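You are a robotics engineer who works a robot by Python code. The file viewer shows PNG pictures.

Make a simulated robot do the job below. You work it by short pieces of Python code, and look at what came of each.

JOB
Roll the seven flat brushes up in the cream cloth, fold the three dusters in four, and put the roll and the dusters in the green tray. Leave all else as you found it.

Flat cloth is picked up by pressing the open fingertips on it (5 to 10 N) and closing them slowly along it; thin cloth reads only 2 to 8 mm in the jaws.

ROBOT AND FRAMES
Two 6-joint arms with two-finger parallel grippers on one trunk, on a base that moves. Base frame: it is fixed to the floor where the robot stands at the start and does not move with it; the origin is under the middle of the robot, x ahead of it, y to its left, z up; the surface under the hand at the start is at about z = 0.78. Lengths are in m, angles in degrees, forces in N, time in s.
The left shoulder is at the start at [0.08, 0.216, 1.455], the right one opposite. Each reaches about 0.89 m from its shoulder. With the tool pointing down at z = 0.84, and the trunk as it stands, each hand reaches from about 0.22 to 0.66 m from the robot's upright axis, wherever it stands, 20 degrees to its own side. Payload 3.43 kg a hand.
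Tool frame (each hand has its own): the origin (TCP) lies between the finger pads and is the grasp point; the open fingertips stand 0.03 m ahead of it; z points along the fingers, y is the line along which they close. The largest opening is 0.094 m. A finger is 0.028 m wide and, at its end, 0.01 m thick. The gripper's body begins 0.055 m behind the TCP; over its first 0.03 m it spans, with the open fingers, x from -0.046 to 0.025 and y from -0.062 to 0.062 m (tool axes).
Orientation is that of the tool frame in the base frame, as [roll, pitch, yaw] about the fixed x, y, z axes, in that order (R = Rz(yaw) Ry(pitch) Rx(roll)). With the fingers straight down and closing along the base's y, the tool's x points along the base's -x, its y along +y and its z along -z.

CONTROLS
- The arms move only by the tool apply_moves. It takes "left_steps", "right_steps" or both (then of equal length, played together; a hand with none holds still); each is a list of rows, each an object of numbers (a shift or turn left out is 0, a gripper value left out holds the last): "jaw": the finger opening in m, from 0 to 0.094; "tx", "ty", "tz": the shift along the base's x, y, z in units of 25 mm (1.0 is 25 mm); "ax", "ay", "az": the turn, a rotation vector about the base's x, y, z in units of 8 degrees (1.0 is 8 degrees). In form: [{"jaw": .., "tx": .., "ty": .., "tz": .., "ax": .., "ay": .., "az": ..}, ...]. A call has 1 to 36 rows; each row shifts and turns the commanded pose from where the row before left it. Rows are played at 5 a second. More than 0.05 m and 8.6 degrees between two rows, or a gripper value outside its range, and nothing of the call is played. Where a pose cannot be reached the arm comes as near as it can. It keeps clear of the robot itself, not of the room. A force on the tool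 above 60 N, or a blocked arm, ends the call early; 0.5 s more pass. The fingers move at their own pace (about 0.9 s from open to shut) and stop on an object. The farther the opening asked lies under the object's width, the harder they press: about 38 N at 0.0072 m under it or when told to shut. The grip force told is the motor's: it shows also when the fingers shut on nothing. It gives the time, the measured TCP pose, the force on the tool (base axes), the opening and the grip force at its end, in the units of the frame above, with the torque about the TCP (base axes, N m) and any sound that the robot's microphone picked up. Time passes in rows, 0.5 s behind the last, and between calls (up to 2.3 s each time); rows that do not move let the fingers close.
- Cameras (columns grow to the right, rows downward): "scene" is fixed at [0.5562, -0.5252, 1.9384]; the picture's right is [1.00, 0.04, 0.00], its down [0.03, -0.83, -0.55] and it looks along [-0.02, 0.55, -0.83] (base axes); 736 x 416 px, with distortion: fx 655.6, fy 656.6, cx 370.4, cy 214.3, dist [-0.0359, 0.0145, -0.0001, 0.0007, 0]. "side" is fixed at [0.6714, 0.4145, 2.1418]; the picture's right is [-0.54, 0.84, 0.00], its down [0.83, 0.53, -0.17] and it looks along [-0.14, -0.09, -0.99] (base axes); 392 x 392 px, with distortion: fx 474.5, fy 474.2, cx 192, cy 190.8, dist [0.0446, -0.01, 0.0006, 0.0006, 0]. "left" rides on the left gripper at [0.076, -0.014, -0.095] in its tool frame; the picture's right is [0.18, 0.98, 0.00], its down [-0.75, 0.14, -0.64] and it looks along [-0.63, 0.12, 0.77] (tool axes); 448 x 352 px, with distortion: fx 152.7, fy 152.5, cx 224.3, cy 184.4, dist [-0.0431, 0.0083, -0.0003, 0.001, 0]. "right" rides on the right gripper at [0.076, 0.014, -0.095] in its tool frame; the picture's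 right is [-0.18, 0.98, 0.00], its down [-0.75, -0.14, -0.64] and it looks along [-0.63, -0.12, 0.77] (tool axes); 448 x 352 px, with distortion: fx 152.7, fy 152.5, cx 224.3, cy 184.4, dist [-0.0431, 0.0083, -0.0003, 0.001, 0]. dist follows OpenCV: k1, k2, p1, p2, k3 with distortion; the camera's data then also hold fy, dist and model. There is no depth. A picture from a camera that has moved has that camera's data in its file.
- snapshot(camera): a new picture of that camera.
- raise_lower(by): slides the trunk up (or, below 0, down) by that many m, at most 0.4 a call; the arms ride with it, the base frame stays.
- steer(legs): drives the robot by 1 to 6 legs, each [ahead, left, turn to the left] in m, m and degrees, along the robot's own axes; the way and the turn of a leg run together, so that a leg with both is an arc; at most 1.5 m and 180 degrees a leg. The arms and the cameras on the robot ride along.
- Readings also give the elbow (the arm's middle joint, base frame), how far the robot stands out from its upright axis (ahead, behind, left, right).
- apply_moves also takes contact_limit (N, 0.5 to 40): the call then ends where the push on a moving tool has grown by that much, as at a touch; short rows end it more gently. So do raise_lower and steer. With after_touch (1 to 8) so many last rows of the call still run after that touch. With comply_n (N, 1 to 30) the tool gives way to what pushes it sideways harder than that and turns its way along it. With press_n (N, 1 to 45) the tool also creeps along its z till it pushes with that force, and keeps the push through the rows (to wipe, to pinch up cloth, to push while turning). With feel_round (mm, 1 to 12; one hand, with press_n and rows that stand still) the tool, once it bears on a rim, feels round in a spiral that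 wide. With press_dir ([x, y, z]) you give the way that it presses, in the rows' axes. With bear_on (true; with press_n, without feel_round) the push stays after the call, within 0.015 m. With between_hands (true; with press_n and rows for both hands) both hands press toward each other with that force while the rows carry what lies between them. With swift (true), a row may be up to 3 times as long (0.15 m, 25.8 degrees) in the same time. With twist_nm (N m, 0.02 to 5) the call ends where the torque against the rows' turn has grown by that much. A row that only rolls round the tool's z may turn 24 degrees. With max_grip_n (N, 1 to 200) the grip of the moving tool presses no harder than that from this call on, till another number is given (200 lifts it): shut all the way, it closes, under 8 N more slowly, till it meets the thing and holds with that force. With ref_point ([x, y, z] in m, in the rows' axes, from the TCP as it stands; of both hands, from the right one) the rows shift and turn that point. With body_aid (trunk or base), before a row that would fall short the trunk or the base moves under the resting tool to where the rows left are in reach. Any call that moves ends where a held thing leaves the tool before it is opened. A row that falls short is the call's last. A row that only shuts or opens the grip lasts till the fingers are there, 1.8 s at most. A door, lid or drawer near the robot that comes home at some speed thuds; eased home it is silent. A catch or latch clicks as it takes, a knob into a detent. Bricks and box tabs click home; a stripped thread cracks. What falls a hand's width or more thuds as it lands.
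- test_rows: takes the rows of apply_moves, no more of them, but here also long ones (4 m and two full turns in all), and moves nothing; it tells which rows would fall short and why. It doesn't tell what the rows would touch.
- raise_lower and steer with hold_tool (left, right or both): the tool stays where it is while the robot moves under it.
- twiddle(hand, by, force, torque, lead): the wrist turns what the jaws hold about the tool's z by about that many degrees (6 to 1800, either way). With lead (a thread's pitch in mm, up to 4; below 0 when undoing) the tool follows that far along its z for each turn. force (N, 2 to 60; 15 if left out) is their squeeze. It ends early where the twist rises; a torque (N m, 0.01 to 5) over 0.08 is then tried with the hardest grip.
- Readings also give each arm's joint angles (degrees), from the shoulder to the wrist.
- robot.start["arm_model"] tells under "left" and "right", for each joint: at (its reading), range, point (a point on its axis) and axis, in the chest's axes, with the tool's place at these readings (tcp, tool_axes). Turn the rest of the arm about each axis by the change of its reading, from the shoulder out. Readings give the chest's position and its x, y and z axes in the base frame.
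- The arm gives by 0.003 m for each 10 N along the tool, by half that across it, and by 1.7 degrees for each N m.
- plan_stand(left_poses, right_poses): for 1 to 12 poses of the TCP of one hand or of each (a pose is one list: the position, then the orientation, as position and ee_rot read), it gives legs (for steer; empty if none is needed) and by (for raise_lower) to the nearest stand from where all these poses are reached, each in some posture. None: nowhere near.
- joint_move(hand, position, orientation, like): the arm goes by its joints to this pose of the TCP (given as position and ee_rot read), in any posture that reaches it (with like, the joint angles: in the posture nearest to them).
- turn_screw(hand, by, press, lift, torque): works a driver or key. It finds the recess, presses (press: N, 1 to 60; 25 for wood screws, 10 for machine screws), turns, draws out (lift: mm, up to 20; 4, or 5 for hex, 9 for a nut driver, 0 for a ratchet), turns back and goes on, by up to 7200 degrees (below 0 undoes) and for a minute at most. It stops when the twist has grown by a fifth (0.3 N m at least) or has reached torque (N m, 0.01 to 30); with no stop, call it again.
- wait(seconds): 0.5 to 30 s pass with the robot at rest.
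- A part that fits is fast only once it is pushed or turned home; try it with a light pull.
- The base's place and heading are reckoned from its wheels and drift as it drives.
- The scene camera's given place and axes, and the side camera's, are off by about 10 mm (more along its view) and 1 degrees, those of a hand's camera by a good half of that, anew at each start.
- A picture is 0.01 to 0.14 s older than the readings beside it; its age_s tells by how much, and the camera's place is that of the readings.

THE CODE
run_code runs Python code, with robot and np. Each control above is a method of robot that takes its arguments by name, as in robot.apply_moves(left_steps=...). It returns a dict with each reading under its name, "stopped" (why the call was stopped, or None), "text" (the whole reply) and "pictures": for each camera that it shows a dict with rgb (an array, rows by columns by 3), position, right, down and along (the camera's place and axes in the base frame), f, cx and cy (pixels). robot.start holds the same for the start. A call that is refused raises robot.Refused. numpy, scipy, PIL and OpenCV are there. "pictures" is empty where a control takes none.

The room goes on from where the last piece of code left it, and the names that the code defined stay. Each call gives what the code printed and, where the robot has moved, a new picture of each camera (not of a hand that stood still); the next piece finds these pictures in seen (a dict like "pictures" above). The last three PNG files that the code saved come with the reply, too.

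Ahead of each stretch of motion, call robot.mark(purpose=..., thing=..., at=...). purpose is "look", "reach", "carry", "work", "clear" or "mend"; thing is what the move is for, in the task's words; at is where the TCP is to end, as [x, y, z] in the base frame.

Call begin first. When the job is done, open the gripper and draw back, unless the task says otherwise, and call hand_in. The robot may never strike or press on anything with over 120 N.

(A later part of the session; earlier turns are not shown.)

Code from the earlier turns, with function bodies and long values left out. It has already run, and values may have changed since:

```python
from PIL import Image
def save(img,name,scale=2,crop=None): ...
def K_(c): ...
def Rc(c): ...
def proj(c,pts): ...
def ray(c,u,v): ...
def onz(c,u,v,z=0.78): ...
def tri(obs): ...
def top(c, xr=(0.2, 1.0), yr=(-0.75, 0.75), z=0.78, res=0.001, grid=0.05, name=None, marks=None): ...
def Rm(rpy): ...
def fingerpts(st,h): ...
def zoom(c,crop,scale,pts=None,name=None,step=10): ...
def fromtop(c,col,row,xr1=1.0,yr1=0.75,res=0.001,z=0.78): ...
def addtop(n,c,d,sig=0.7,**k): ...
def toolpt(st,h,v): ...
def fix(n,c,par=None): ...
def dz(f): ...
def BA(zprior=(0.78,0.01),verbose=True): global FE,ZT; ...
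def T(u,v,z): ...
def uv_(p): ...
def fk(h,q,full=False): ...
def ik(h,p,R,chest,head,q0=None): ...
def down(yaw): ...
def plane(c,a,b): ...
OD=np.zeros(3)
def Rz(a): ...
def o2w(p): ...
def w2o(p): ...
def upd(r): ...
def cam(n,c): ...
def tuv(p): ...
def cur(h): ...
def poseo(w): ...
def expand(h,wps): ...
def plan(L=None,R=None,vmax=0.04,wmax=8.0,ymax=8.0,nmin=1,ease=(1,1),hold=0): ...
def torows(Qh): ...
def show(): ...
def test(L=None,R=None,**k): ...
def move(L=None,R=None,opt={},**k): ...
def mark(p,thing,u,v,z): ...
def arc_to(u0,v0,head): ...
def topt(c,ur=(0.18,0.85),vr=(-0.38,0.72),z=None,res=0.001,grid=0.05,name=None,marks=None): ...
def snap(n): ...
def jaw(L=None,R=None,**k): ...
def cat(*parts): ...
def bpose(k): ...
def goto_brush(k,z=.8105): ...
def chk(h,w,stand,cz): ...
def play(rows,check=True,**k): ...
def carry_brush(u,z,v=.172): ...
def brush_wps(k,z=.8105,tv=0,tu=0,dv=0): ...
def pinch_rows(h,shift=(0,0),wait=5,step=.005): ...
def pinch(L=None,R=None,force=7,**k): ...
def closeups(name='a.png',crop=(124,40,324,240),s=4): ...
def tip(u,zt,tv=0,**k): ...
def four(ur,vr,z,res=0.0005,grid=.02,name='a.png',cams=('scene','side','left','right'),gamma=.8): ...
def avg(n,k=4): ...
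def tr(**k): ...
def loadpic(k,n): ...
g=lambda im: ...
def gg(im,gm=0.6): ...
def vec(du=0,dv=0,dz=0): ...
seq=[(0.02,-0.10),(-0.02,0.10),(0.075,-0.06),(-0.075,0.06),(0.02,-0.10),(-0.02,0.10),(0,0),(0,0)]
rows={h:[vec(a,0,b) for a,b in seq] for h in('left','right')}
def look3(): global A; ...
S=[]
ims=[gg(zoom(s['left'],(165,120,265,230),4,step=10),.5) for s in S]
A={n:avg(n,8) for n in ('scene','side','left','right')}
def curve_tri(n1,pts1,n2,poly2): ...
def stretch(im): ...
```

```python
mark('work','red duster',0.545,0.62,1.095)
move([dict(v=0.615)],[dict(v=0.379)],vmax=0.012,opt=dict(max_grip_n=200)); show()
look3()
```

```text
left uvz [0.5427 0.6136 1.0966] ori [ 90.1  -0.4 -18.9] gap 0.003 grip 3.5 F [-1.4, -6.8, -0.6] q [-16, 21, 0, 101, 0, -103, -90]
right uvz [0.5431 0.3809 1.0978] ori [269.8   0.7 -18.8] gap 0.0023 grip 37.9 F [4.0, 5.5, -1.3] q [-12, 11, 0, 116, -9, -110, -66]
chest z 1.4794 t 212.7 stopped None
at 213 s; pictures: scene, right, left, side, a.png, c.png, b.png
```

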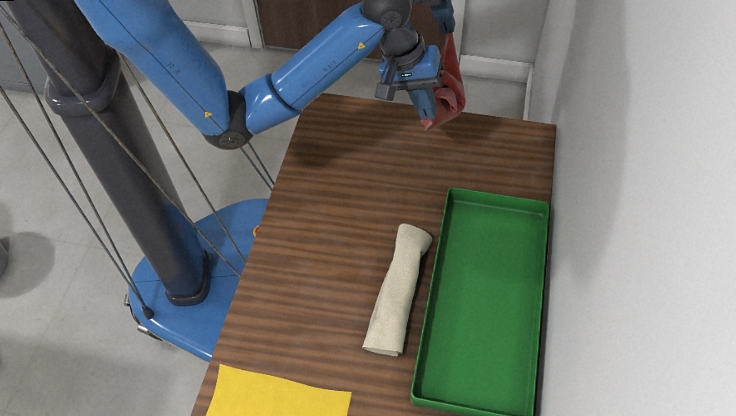

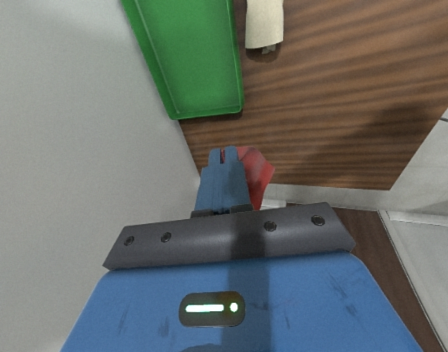

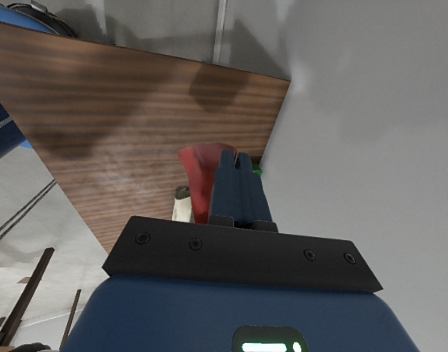

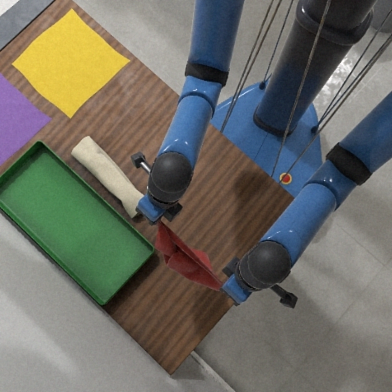

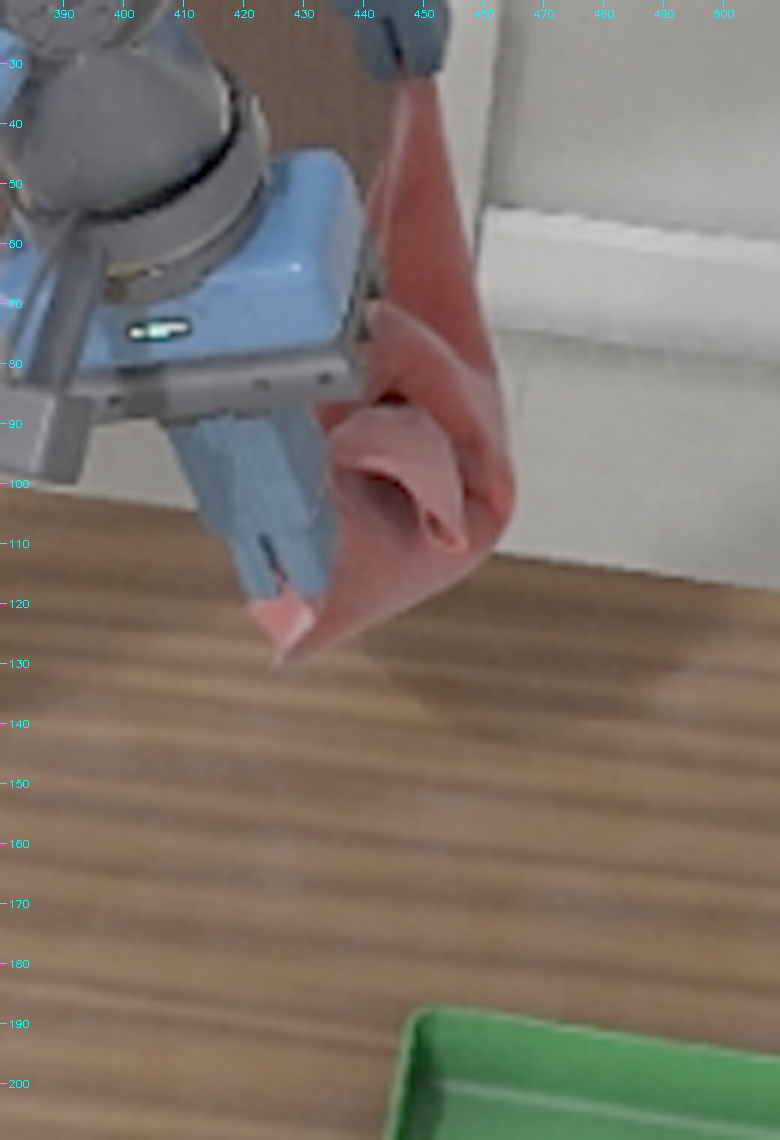

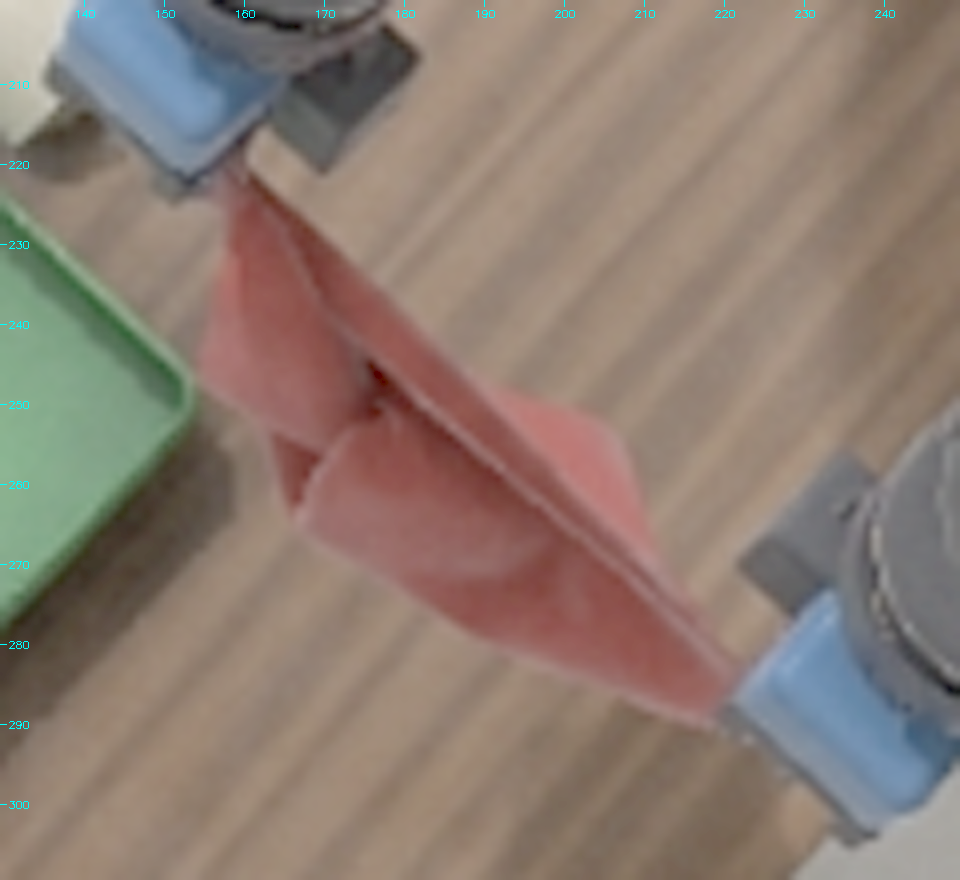

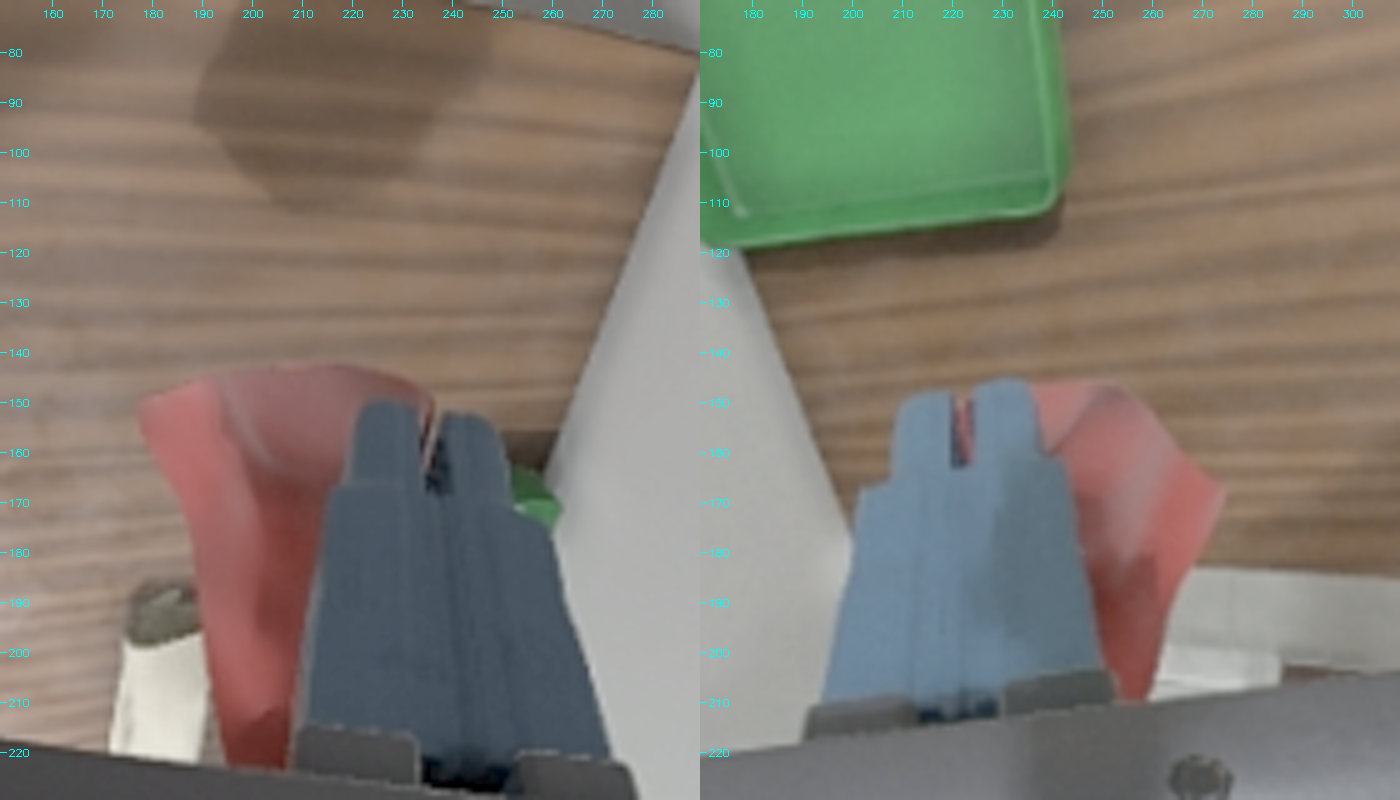

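```python
mark('mend','red duster',0.545,0.54,1.11)
L=[dict(v=0.57),dict(v=0.555,z=1.105),dict(u=0.545,v=0.54,z=1.115,tv=-21)]
R=[dict(v=0.385),dict(v=0.385,jaw=0.06),dict(v=0.37,jaw=0.06)]
rows,Q=plan([dict(v=0.575)],[dict(v=0.385)],vmax=0.02)
rows['right'][-1]['jaw']=0.06
rows['left']+=[{'jaw':0.0}]*3; rows['right']+=[{'jaw':0.06}]*3
play(rows); show()
look3()
```

```text
left uvz [0.5447 0.5768 1.0965] ori [ 90.2  -0.  -19. ] gap 0.003 grip 4.0 F [0.3, 0.0, -0.2] q [-21, 21, 0, 100, -2, -103, -86]
right uvz [0.5441 0.3828 1.0965] ori [269.9   0.2 -18.8] gap 0.06 grip 0.2 F [0.1, 0.0, 0.3] q [-13, 11, 0, 116, -9, -110, -66]
chest z 1.4794 t 214.8 stopped None
at 216 s; pictures: scene, right, left, side, a.png, c.png, b.png
```

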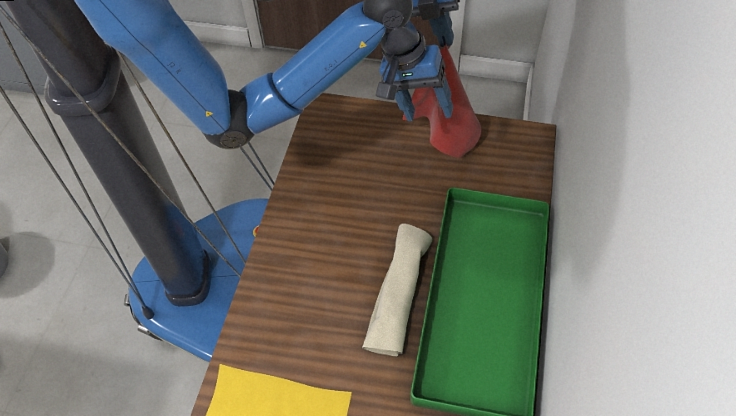

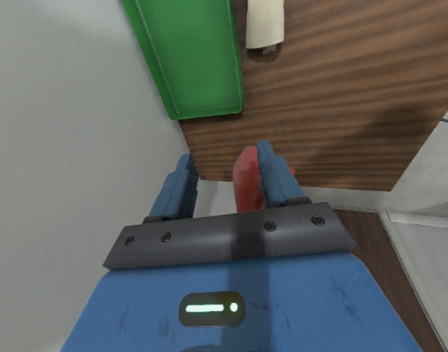

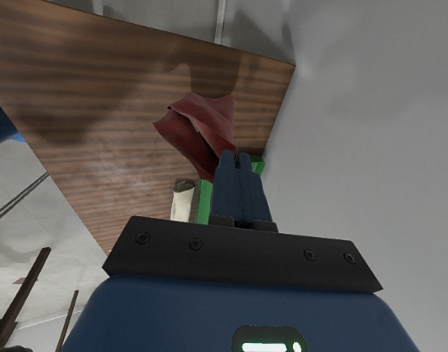

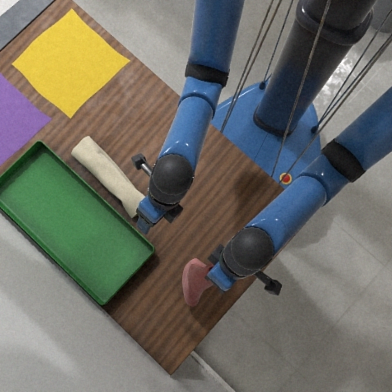

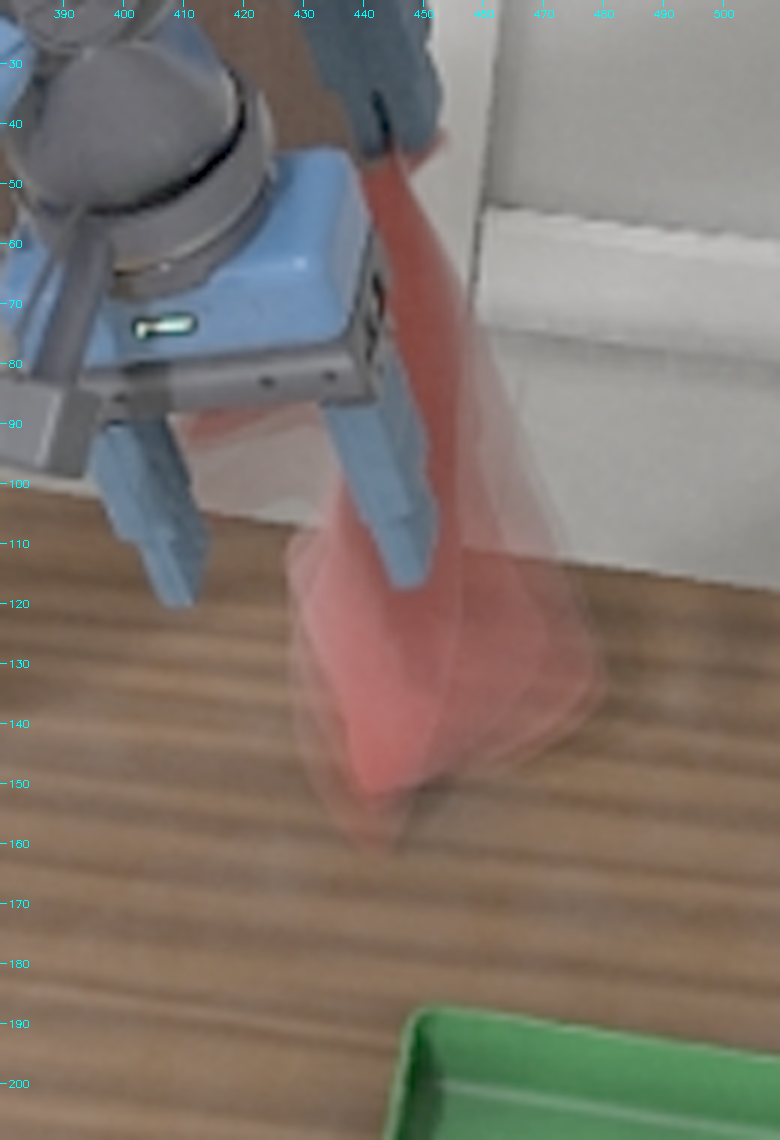

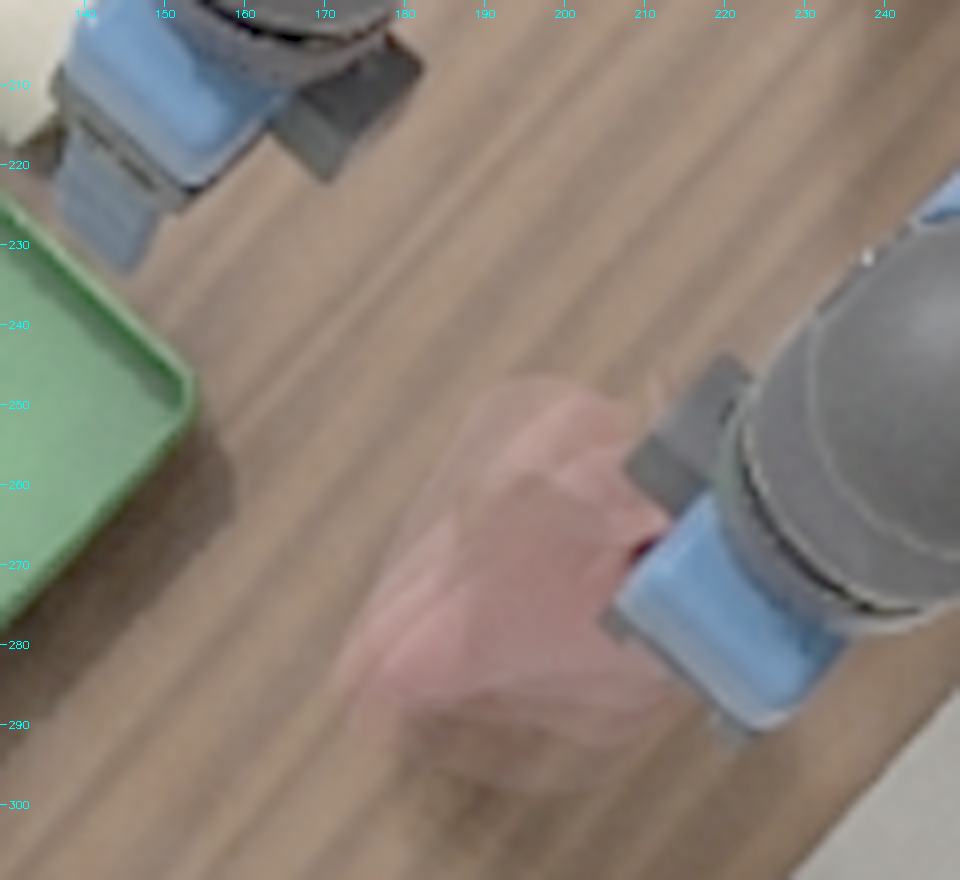

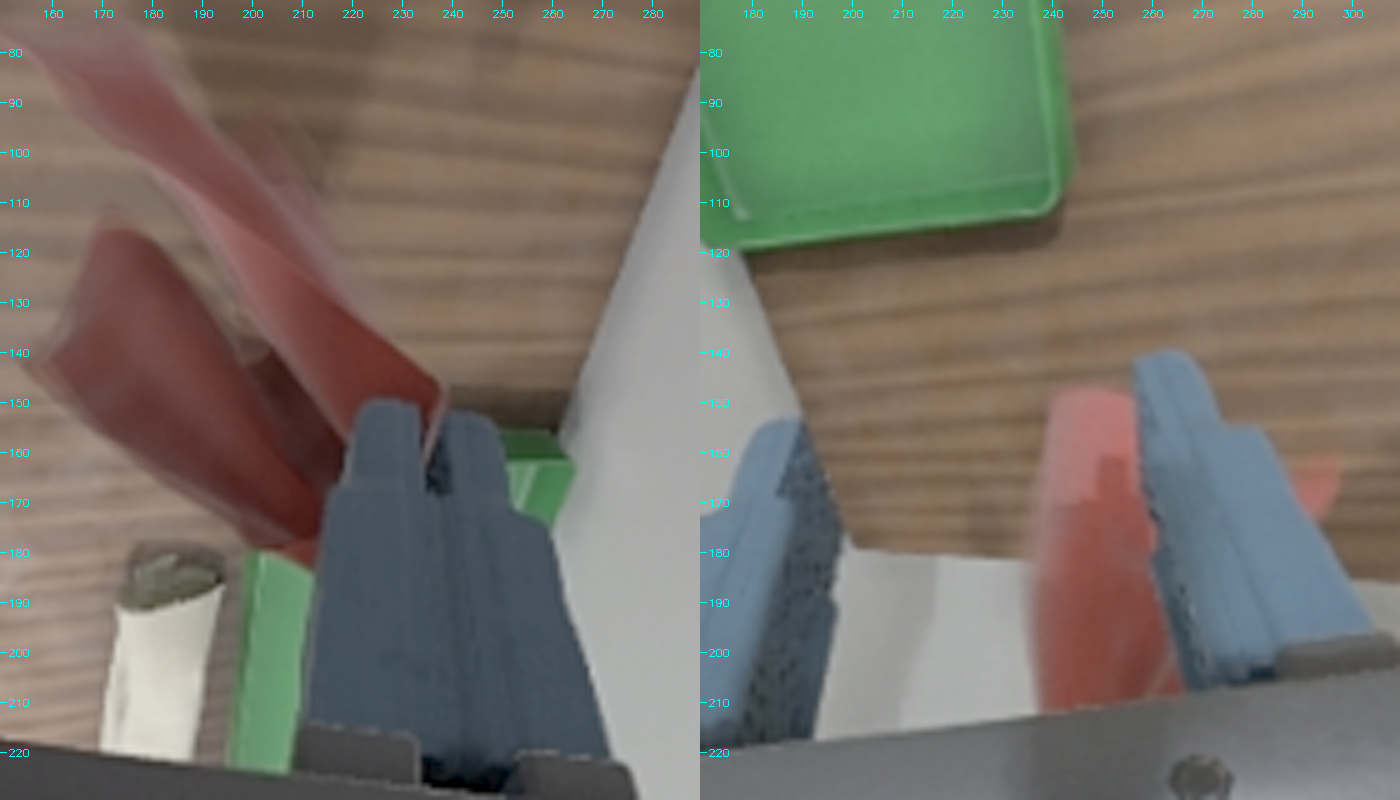

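```python
upd(robot.wait(seconds=3)); 
A={n:avg(n,1) for n in ('scene','side','left','right')}
Image.fromarray(gg(zoom(A['scene'],(380,20,510,190),6,step=10))).save('a.png')
Image.fromarray(gg(zoom(A['side'],(150,220,260,320),8,step=10),.5)).save('c.png')
Image.fromarray(np.hstack([gg(zoom(A['left'],(130,50,270,210),5,step=10)),gg(zoom(A['right'],(190,70,330,230),5,step=10))])).save('b.png')
```

```text
at 222 s; pictures: scene, side, a.png, c.png, b.png
```

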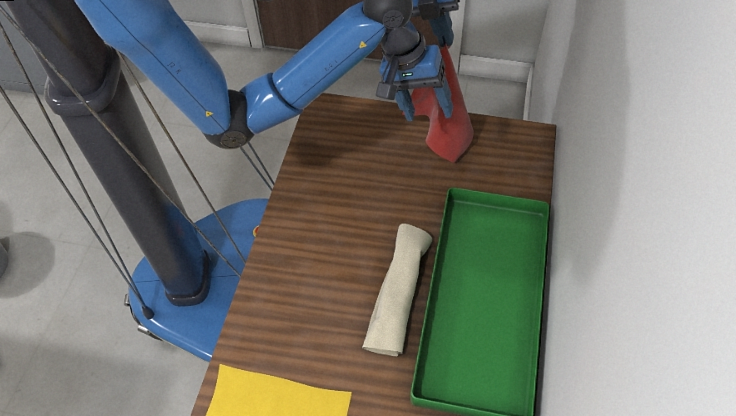

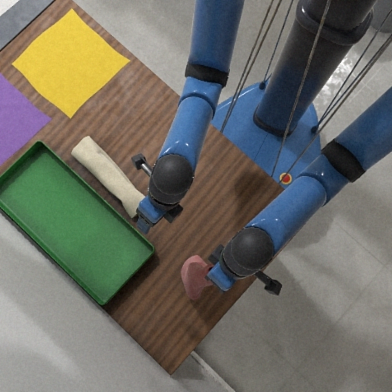

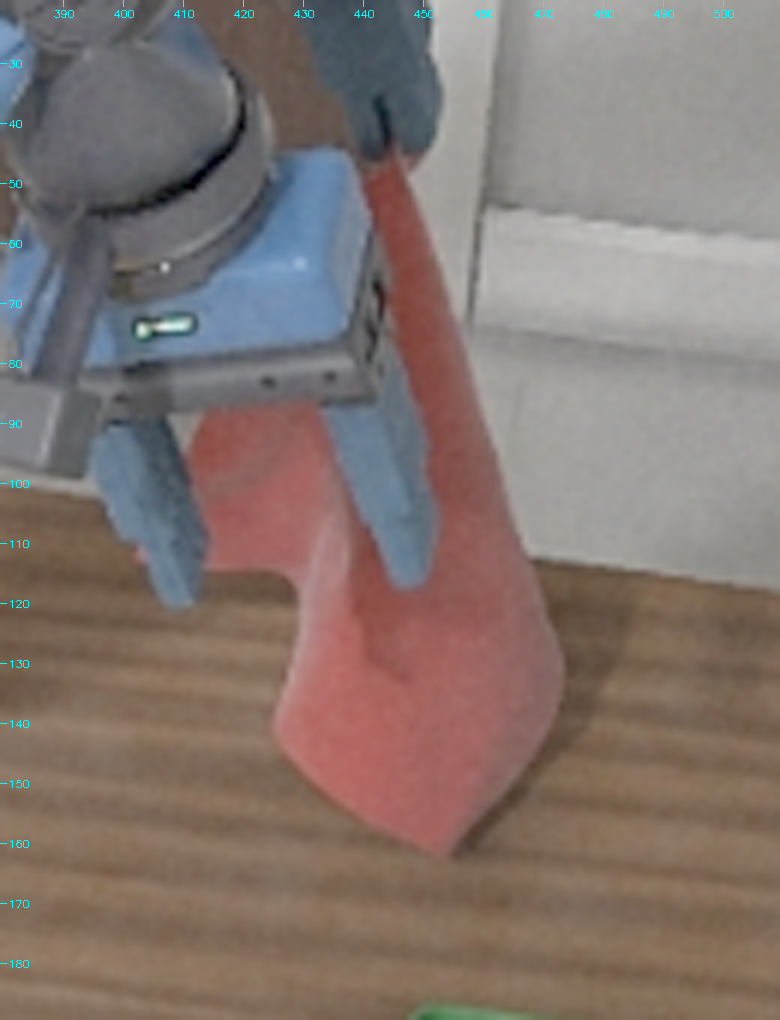

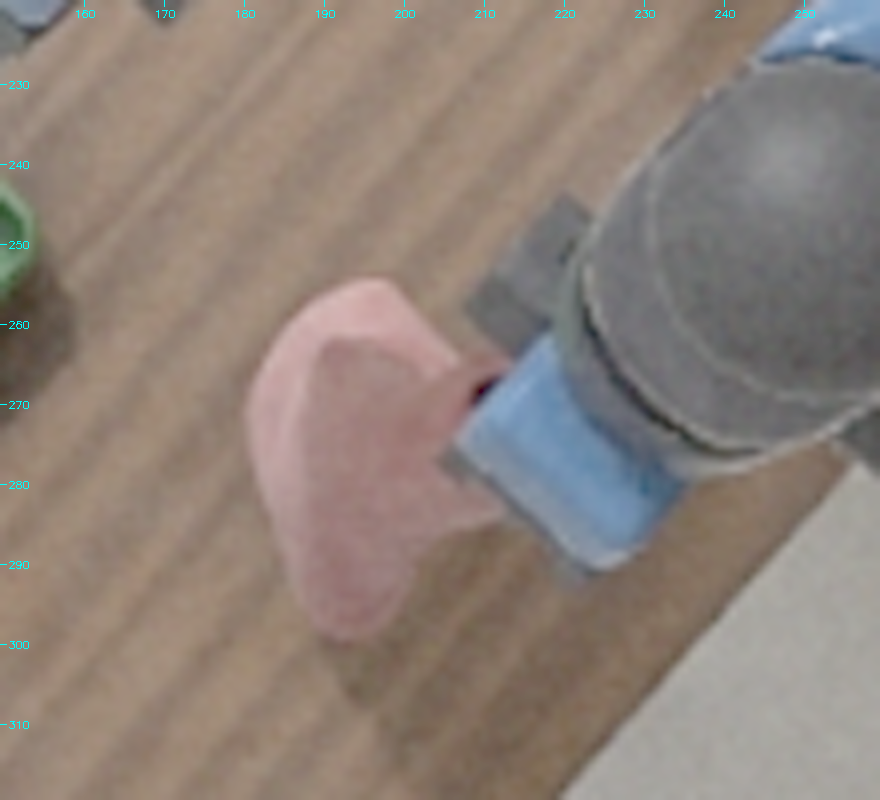

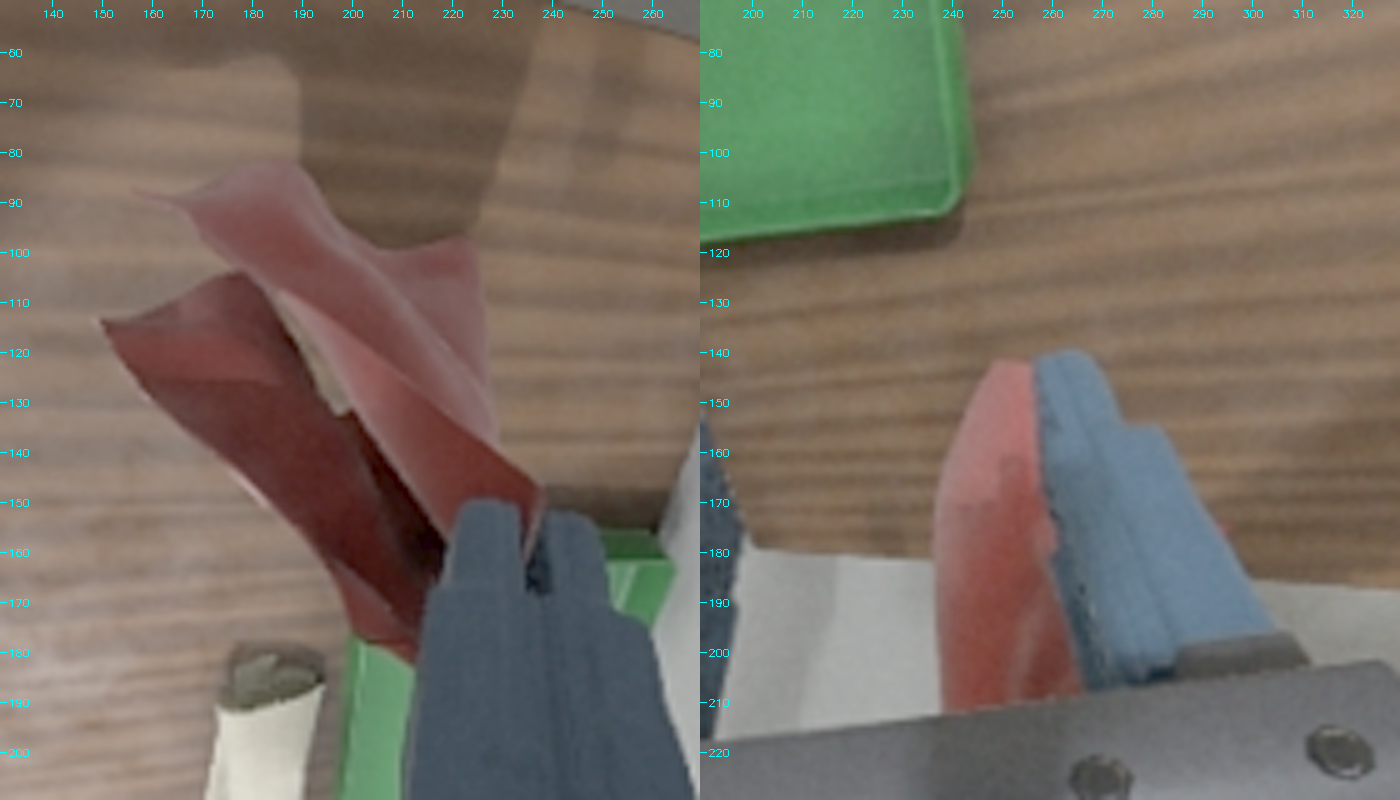

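```python
A={n:avg(n,4) for n in ('scene','side','left','right')}
print('side corner 1',tr(left=(149,113.5),scene=(402,111.5)),tr(left=(149,113.5),right=(296,175)),tr(scene=(402,111.5),right=(296,175)))
print('side corner 2',tr(left=(155,87),scene=(402,111.5)),tr(left=(155,87),right=(296,175)))
print('bottom',tuv(onz(A['scene'],453,161.5,.782)))
for z in (.80,.83,.85,.87,.9):
    print(z,'c1',np.round(tuv(onz(A['left'],149,113.5,z)),3),np.round(proj(A['scene'],onz(A['left'],149,113.5,z))),'c2',np.round(tuv(onz(A['left'],155,87,z)),3),np.round(proj(A['scene'],onz(A['left'],155,87,z))))
Image.fromarray(gg(zoom(A['left'],(135,70,255,200),9,step=10))).save('b.png')
Image.fromarray(gg(zoom(A['scene'],(385,70,485,170),10,step=10))).save('a.png')
```

```text
side corner 1 (array([0.4746, 0.5539, 0.875 ]), [array([-1.1,  0. ]), array([0.8, 0.1])]) (array([0.4744, 0.5523, 0.8698]), [array([-1., -0.]), array([-0.7, -0.1])]) (array([0.477 , 0.5236, 0.9074]), [array([-0.5,  0.2]), array([-0.5,  0.2])])
side corner 2 (array([0.4779, 0.5879, 0.8386]), [array([-6.4,  0.1]), array([4.7, 0.4])]) (array([0.4787, 0.5864, 0.8266]), [array([-5.6, -0.3]), array([-3.8, -0.1])])
bottom [0.59867322 0.5129885  0.782     ]
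0.8 c1 [0.471 0.53  0.8  ] [[399. 142.]] c2 [0.488 0.582 0.8  ] [[410. 126.]]
0.83 c1 [0.473 0.54  0.83 ] [[401. 130.]] c2 [0.488 0.588 0.83 ] [[411. 115.]]
0.85 c1 [0.475 0.546 0.85 ] [[402. 122.]] c2 [0.489 0.591 0.85 ] [[412. 108.]]
0.87 c1 [0.476 0.552 0.87 ] [[403. 114.]] c2 [0.489 0.595 0.87 ] [[413. 101.]]
0.9 c1 [0.478 0.562 0.9  ] [[405. 101.]] c2 [0.49 0.6  0.9 ] [[414.  89.]]
at 222 s; pictures: b.png, a.png
```

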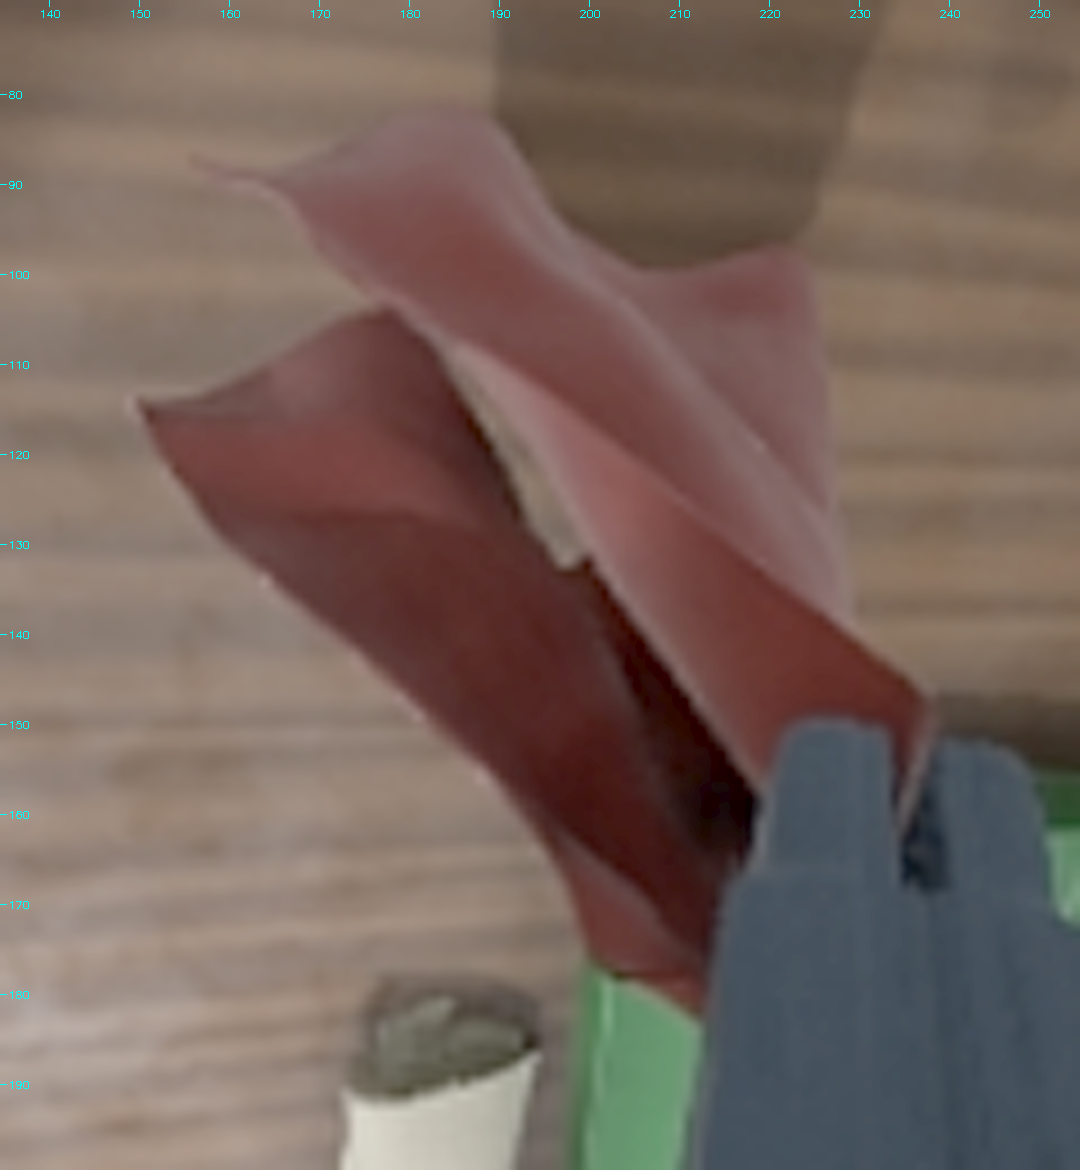

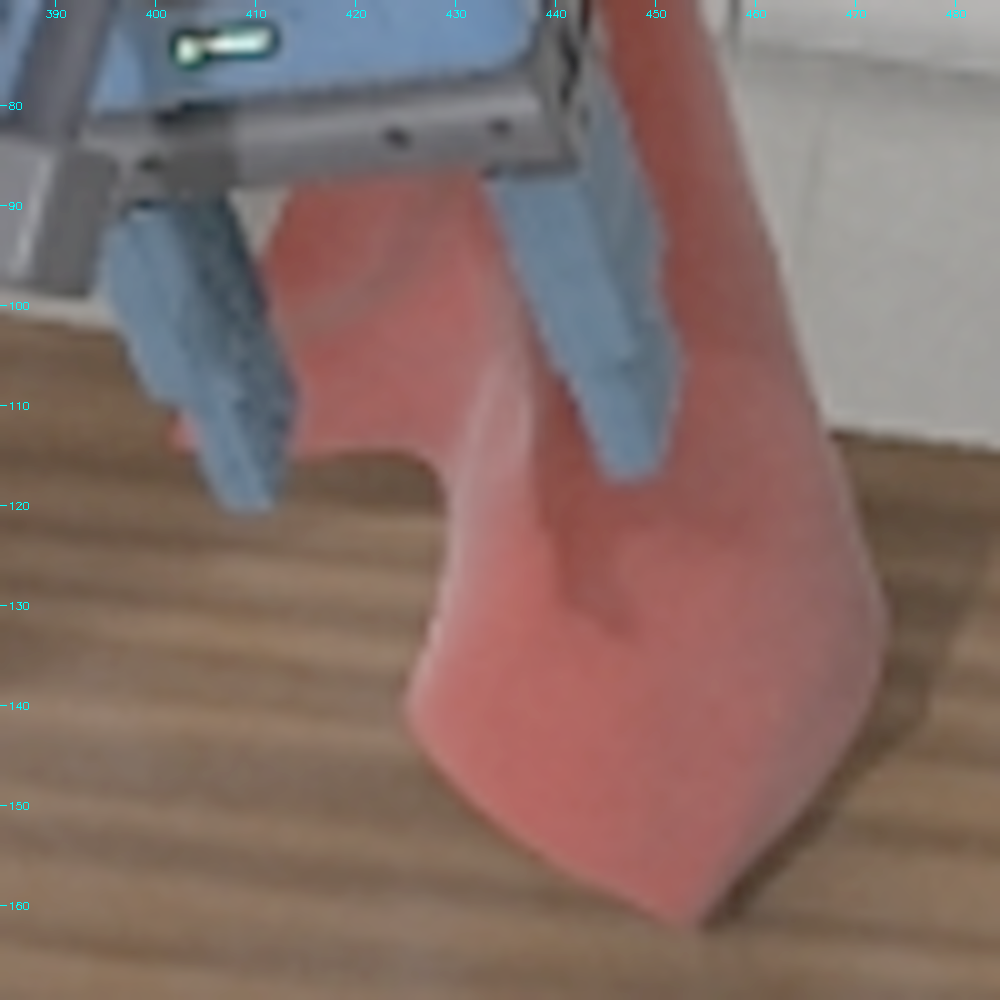

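```python
print('lower edge'); curve_tri('scene',[(402,113),(414,115),(424,114.5),(429,118),(428,130),(425.5,141)],'left',[(149,113),(157,114),(163,111),(172,105),(178,103),(183,108),(190,120),(197,133)])
print('upper edge'); curve_tri('scene',[(410.5,95),(413,88)],'left',[(149,113),(158,128),(172,140),(190,157),(200,177)])
def lean(yaw_dir,ang):
    # lean so that the tool points toward direction yaw_dir (deg from +u) by ang from vertical
    a=np.radians(yaw_dir); return dict(tu=ang*np.sin(a),tv=-ang*np.cos(a))
for yaw,ang in ((180,45),(195,45),(195,55),(205,45),(195,35)):
    w=dict(u=0.462,v=0.552,z=0.897,yaw=yaw,jaw=0.03,**lean(yaw-180,ang))
    print(yaw,ang,w); test(R=[dict(u=0.45,v=0.44,z=0.99,yaw=225,tu=5,tv=-30,jaw=0.04),w])
```

```text
lower edge
(402, 113) [149. 113.] [0.475 0.553 0.871] 1.7
(414, 115) [162.9 111.1] [0.499 0.557 0.866] 0.0
(424, 114.5) [174.2 104.3] [0.52  0.569 0.859] 0.0
(429, 118) [180.4 105.4] [0.532 0.566 0.853] 0.0
(428, 130) [179. 104.] [0.532 0.56  0.82 ] 0.0
(425.5, 141) [176.1 103.6] [0.529 0.553 0.79 ] 0.0
upper edge
(410.5, 95) [158. 128.] [0.49  0.552 0.931] 0.0
(413, 88) [161.2 130.7] [0.495 0.555 0.949] 0.1
180 45 {'u': 0.462, 'v': 0.552, 'z': 0.897, 'yaw': 180, 'jaw': 0.03, 'tu': np.float64(0.0), 'tv': np.float64(-45.0)}
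14 rows: every row is in reach
195 45 {'u': 0.462, 'v': 0.552, 'z': 0.897, 'yaw': 195, 'jaw': 0.03, 'tu': np.float64(11.646857029613432), 'tv': np.float64(-43.466662183008076)}
12 rows: every row is in reach
195 55 {'u': 0.462, 'v': 0.552, 'z': 0.897, 'yaw': 195, 'jaw': 0.03, 'tu': np.float64(14.235047480638642), 'tv': np.float64(-53.12592044589876)}
13 rows: every row is in reach
205 45 {'u': 0.462, 'v': 0.552, 'z': 0.897, 'yaw': 205, 'jaw': 0.03, 'tu': np.float64(19.017821778331474), 'tv': np.float64(-40.783850416649244)}
12 rows: every row is in reach
195 35 {'u': 0.462, 'v': 0.552, 'z': 0.897, 'yaw': 195, 'jaw': 0.03, 'tu': np.float64(9.058666578588227), 'tv': np.float64(-33.80740392011739)}
12 rows: every row is in reach
at 222 s; pictures: scene, side
```

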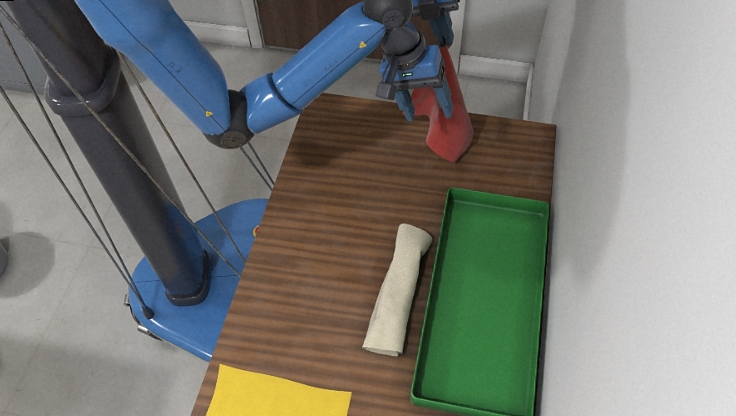

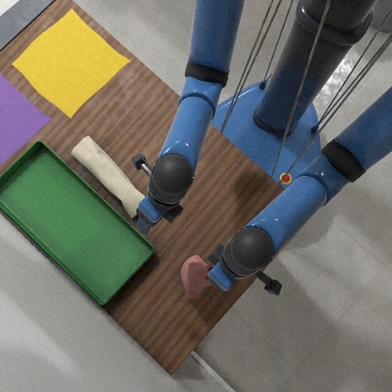

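```python
def tipw(p,yaw,ang,back=0.0,**k):
    a=np.radians(yaw-180); z=np.array([np.sin(np.radians(ang))*np.cos(a),np.sin(np.radians(ang))*np.sin(a),-np.cos(np.radians(ang))])
    q=np.array(p)-(0.03+back)*z
    return dict(u=q[0],v=q[1],z=q[2],yaw=yaw,**lean(yaw-180,ang),**k)
w=tipw((0.493,0.556,0.873),192,50,back=0.04,jaw=0.034); print(w)
mark('reach','red duster',w['u'],w['v'],w['z'])
move(R=[dict(u=0.455,v=0.445,z=0.995,yaw=228,tu=5,tv=-35,jaw=0.045),w]); show()
A={n:avg(n,4) for n in ('scene','side','left','right')}
Image.fromarray(gg(zoom(A['scene'],(340,50,485,170),7,step=10))).save('a.png')
Image.fromarray(np.hstack([gg(zoom(A['left'],(110,50,250,210),5,step=10)),gg(zoom(A['right'],(155,70,295,230),5,step=10))])).save('b.png')
```

```text
{'u': np.float64(0.4405486826135395), 'v': np.float64(0.5448511283212709), 'z': np.float64(0.9179951326780578), 'yaw': 192, 'tu': np.float64(10.395584540887967), 'tv': np.float64(-48.907380036690284), 'jaw': 0.034}
left uvz [0.545  0.5768 1.0961] ori [ 90.2   0.1 -19. ] gap 0.003 grip 4.0 F [0.2, -0.1, -0.9] q [-21, 21, 0, 100, -2, -103, -86]
right uvz [0.4404 0.5457 0.9186] ori [192.2  10.6 -49. ] gap 0.035 grip 0.0 F [-0.7, -1.0, 0.1] q [-49, -1, 0, 85, -46, -59, 69]
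chest z 1.4794 t 224.6 stopped None
at 225 s; pictures: scene, right, side, a.png, b.png
```

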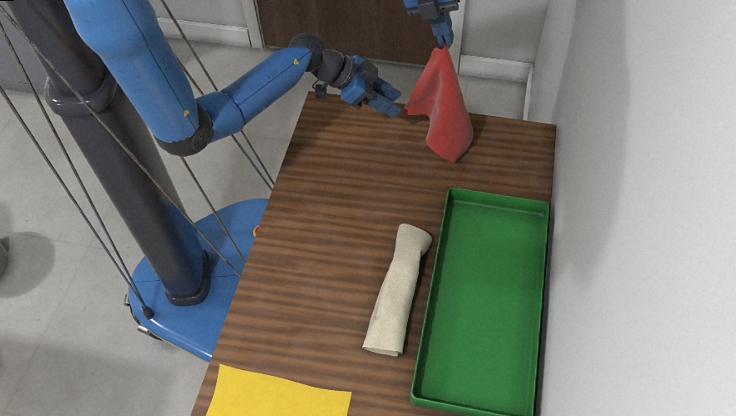

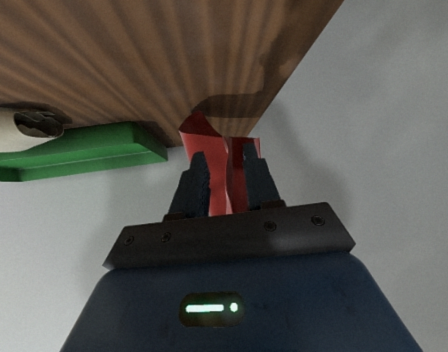

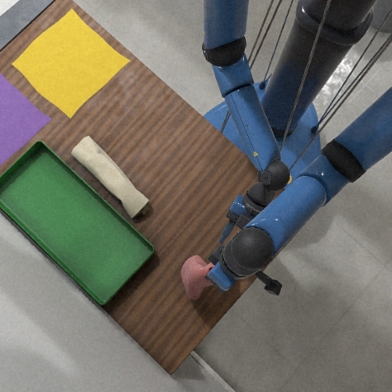

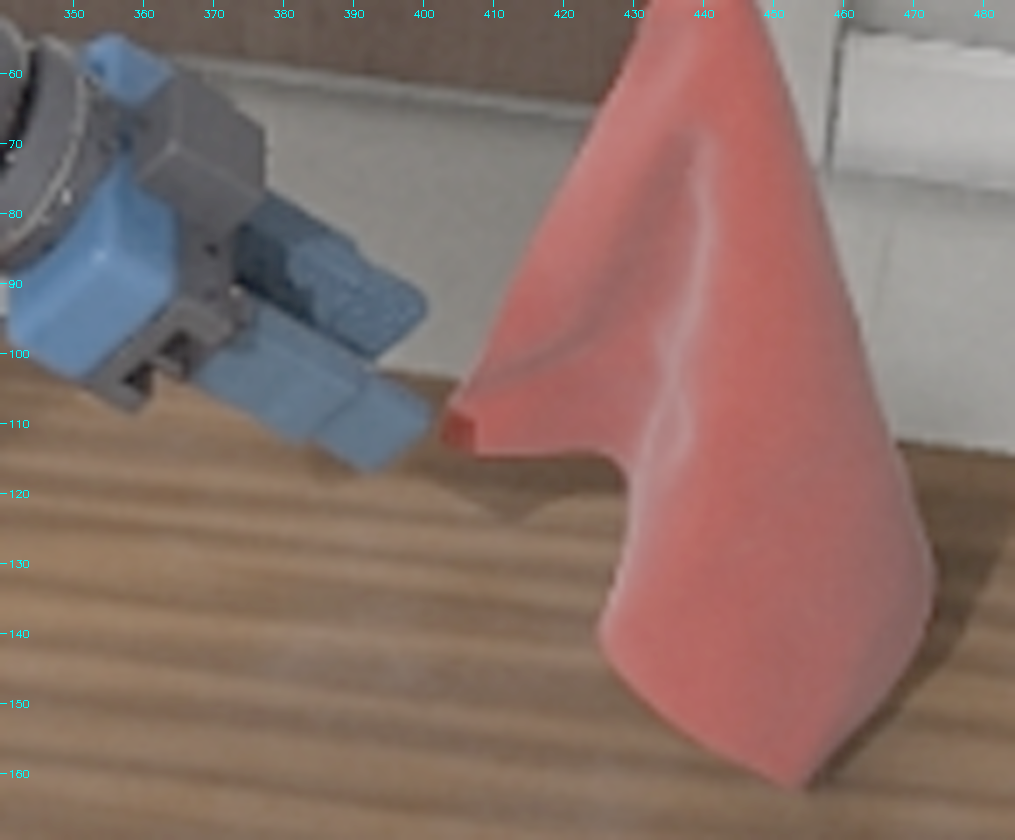

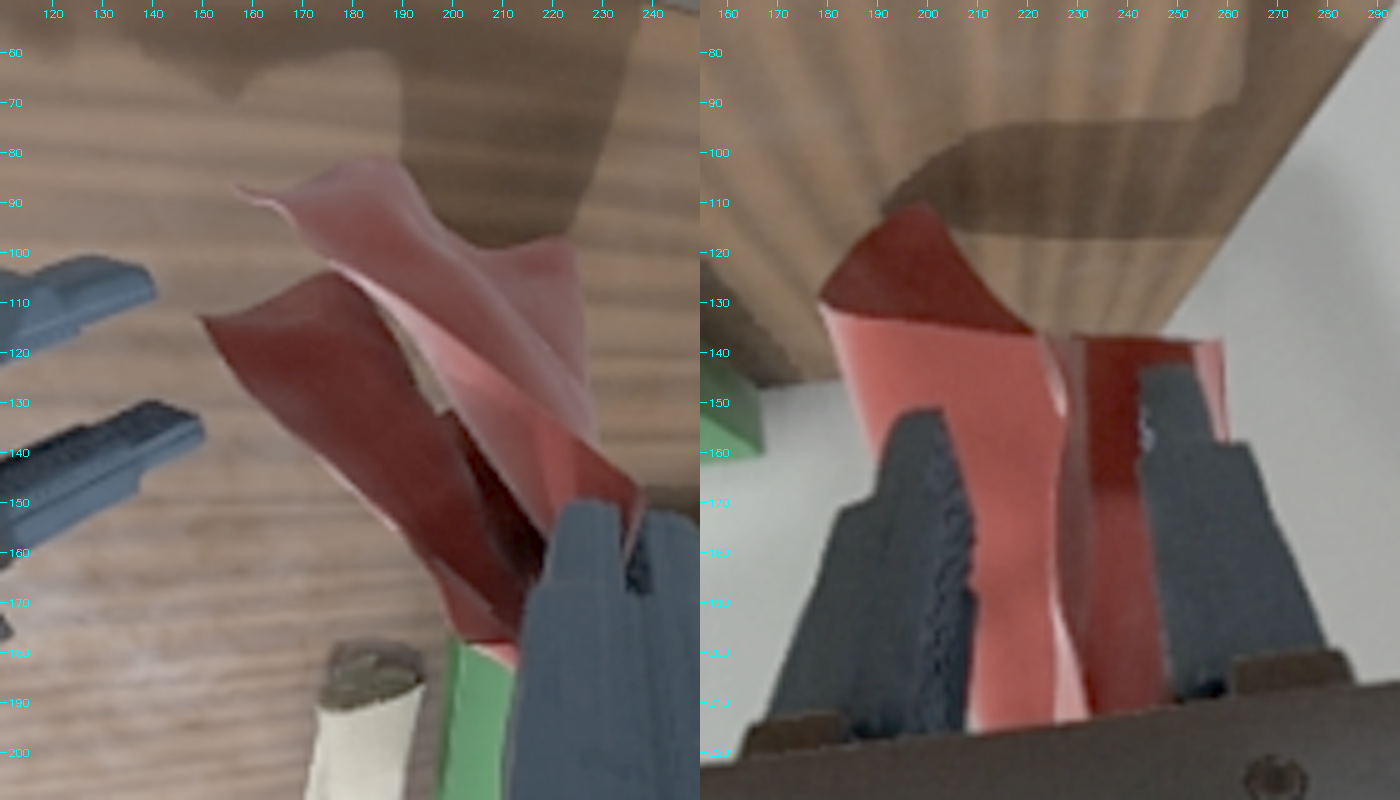

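```python
print(tr(scene=(402.3,113),left=(149,112.5),right=(222,136)))
w=tipw((0.494,0.556,0.872),192,50,back=0.0,jaw=0.032)
mark('reach','red duster',w['u'],w['v'],w['z'])
rows,Q=plan(R=[w],vmax=0.02)
rows['right']+=[{'jaw':j} for j in (0.022,0.012,0.0,0.0,0.0)]
play(rows,max_grip_n=200); show()
A={n:avg(n,1) for n in ('scene','side','left','right')}
Image.fromarray(gg(zoom(A['scene'],(340,50,485,170),7,step=10))).save('a.png')
Image.fromarray(np.hstack([gg(zoom(A['left'],(110,50,250,210),5,step=10)),gg(zoom(A['right'],(155,70,295,230),5,step=10))])).save('b.png')
```

```text
(array([0.4751, 0.5534, 0.8713]), [array([ 0.6, -0. ]), array([-0.6,  0.6]), array([ 0.6, -0.6])])
left uvz [0.545  0.5768 1.0961] ori [ 90.2   0.1 -19. ] gap 0.003 grip 3.6 F [0.2, -0.4, -0.9] q [-21, 21, 0, 100, -2, -103, -86]
right uvz [0.472  0.5512 0.8906] ori [191.7  10.  -49. ] gap 0.0019 grip 37.8 F [-0.5, -0.6, 1.8] q [-45, 4, 0, 75, -48, -52, 71]
chest z 1.4794 t 227.2 stopped None
at 227 s; pictures: scene, right, side, a.png, b.png
```

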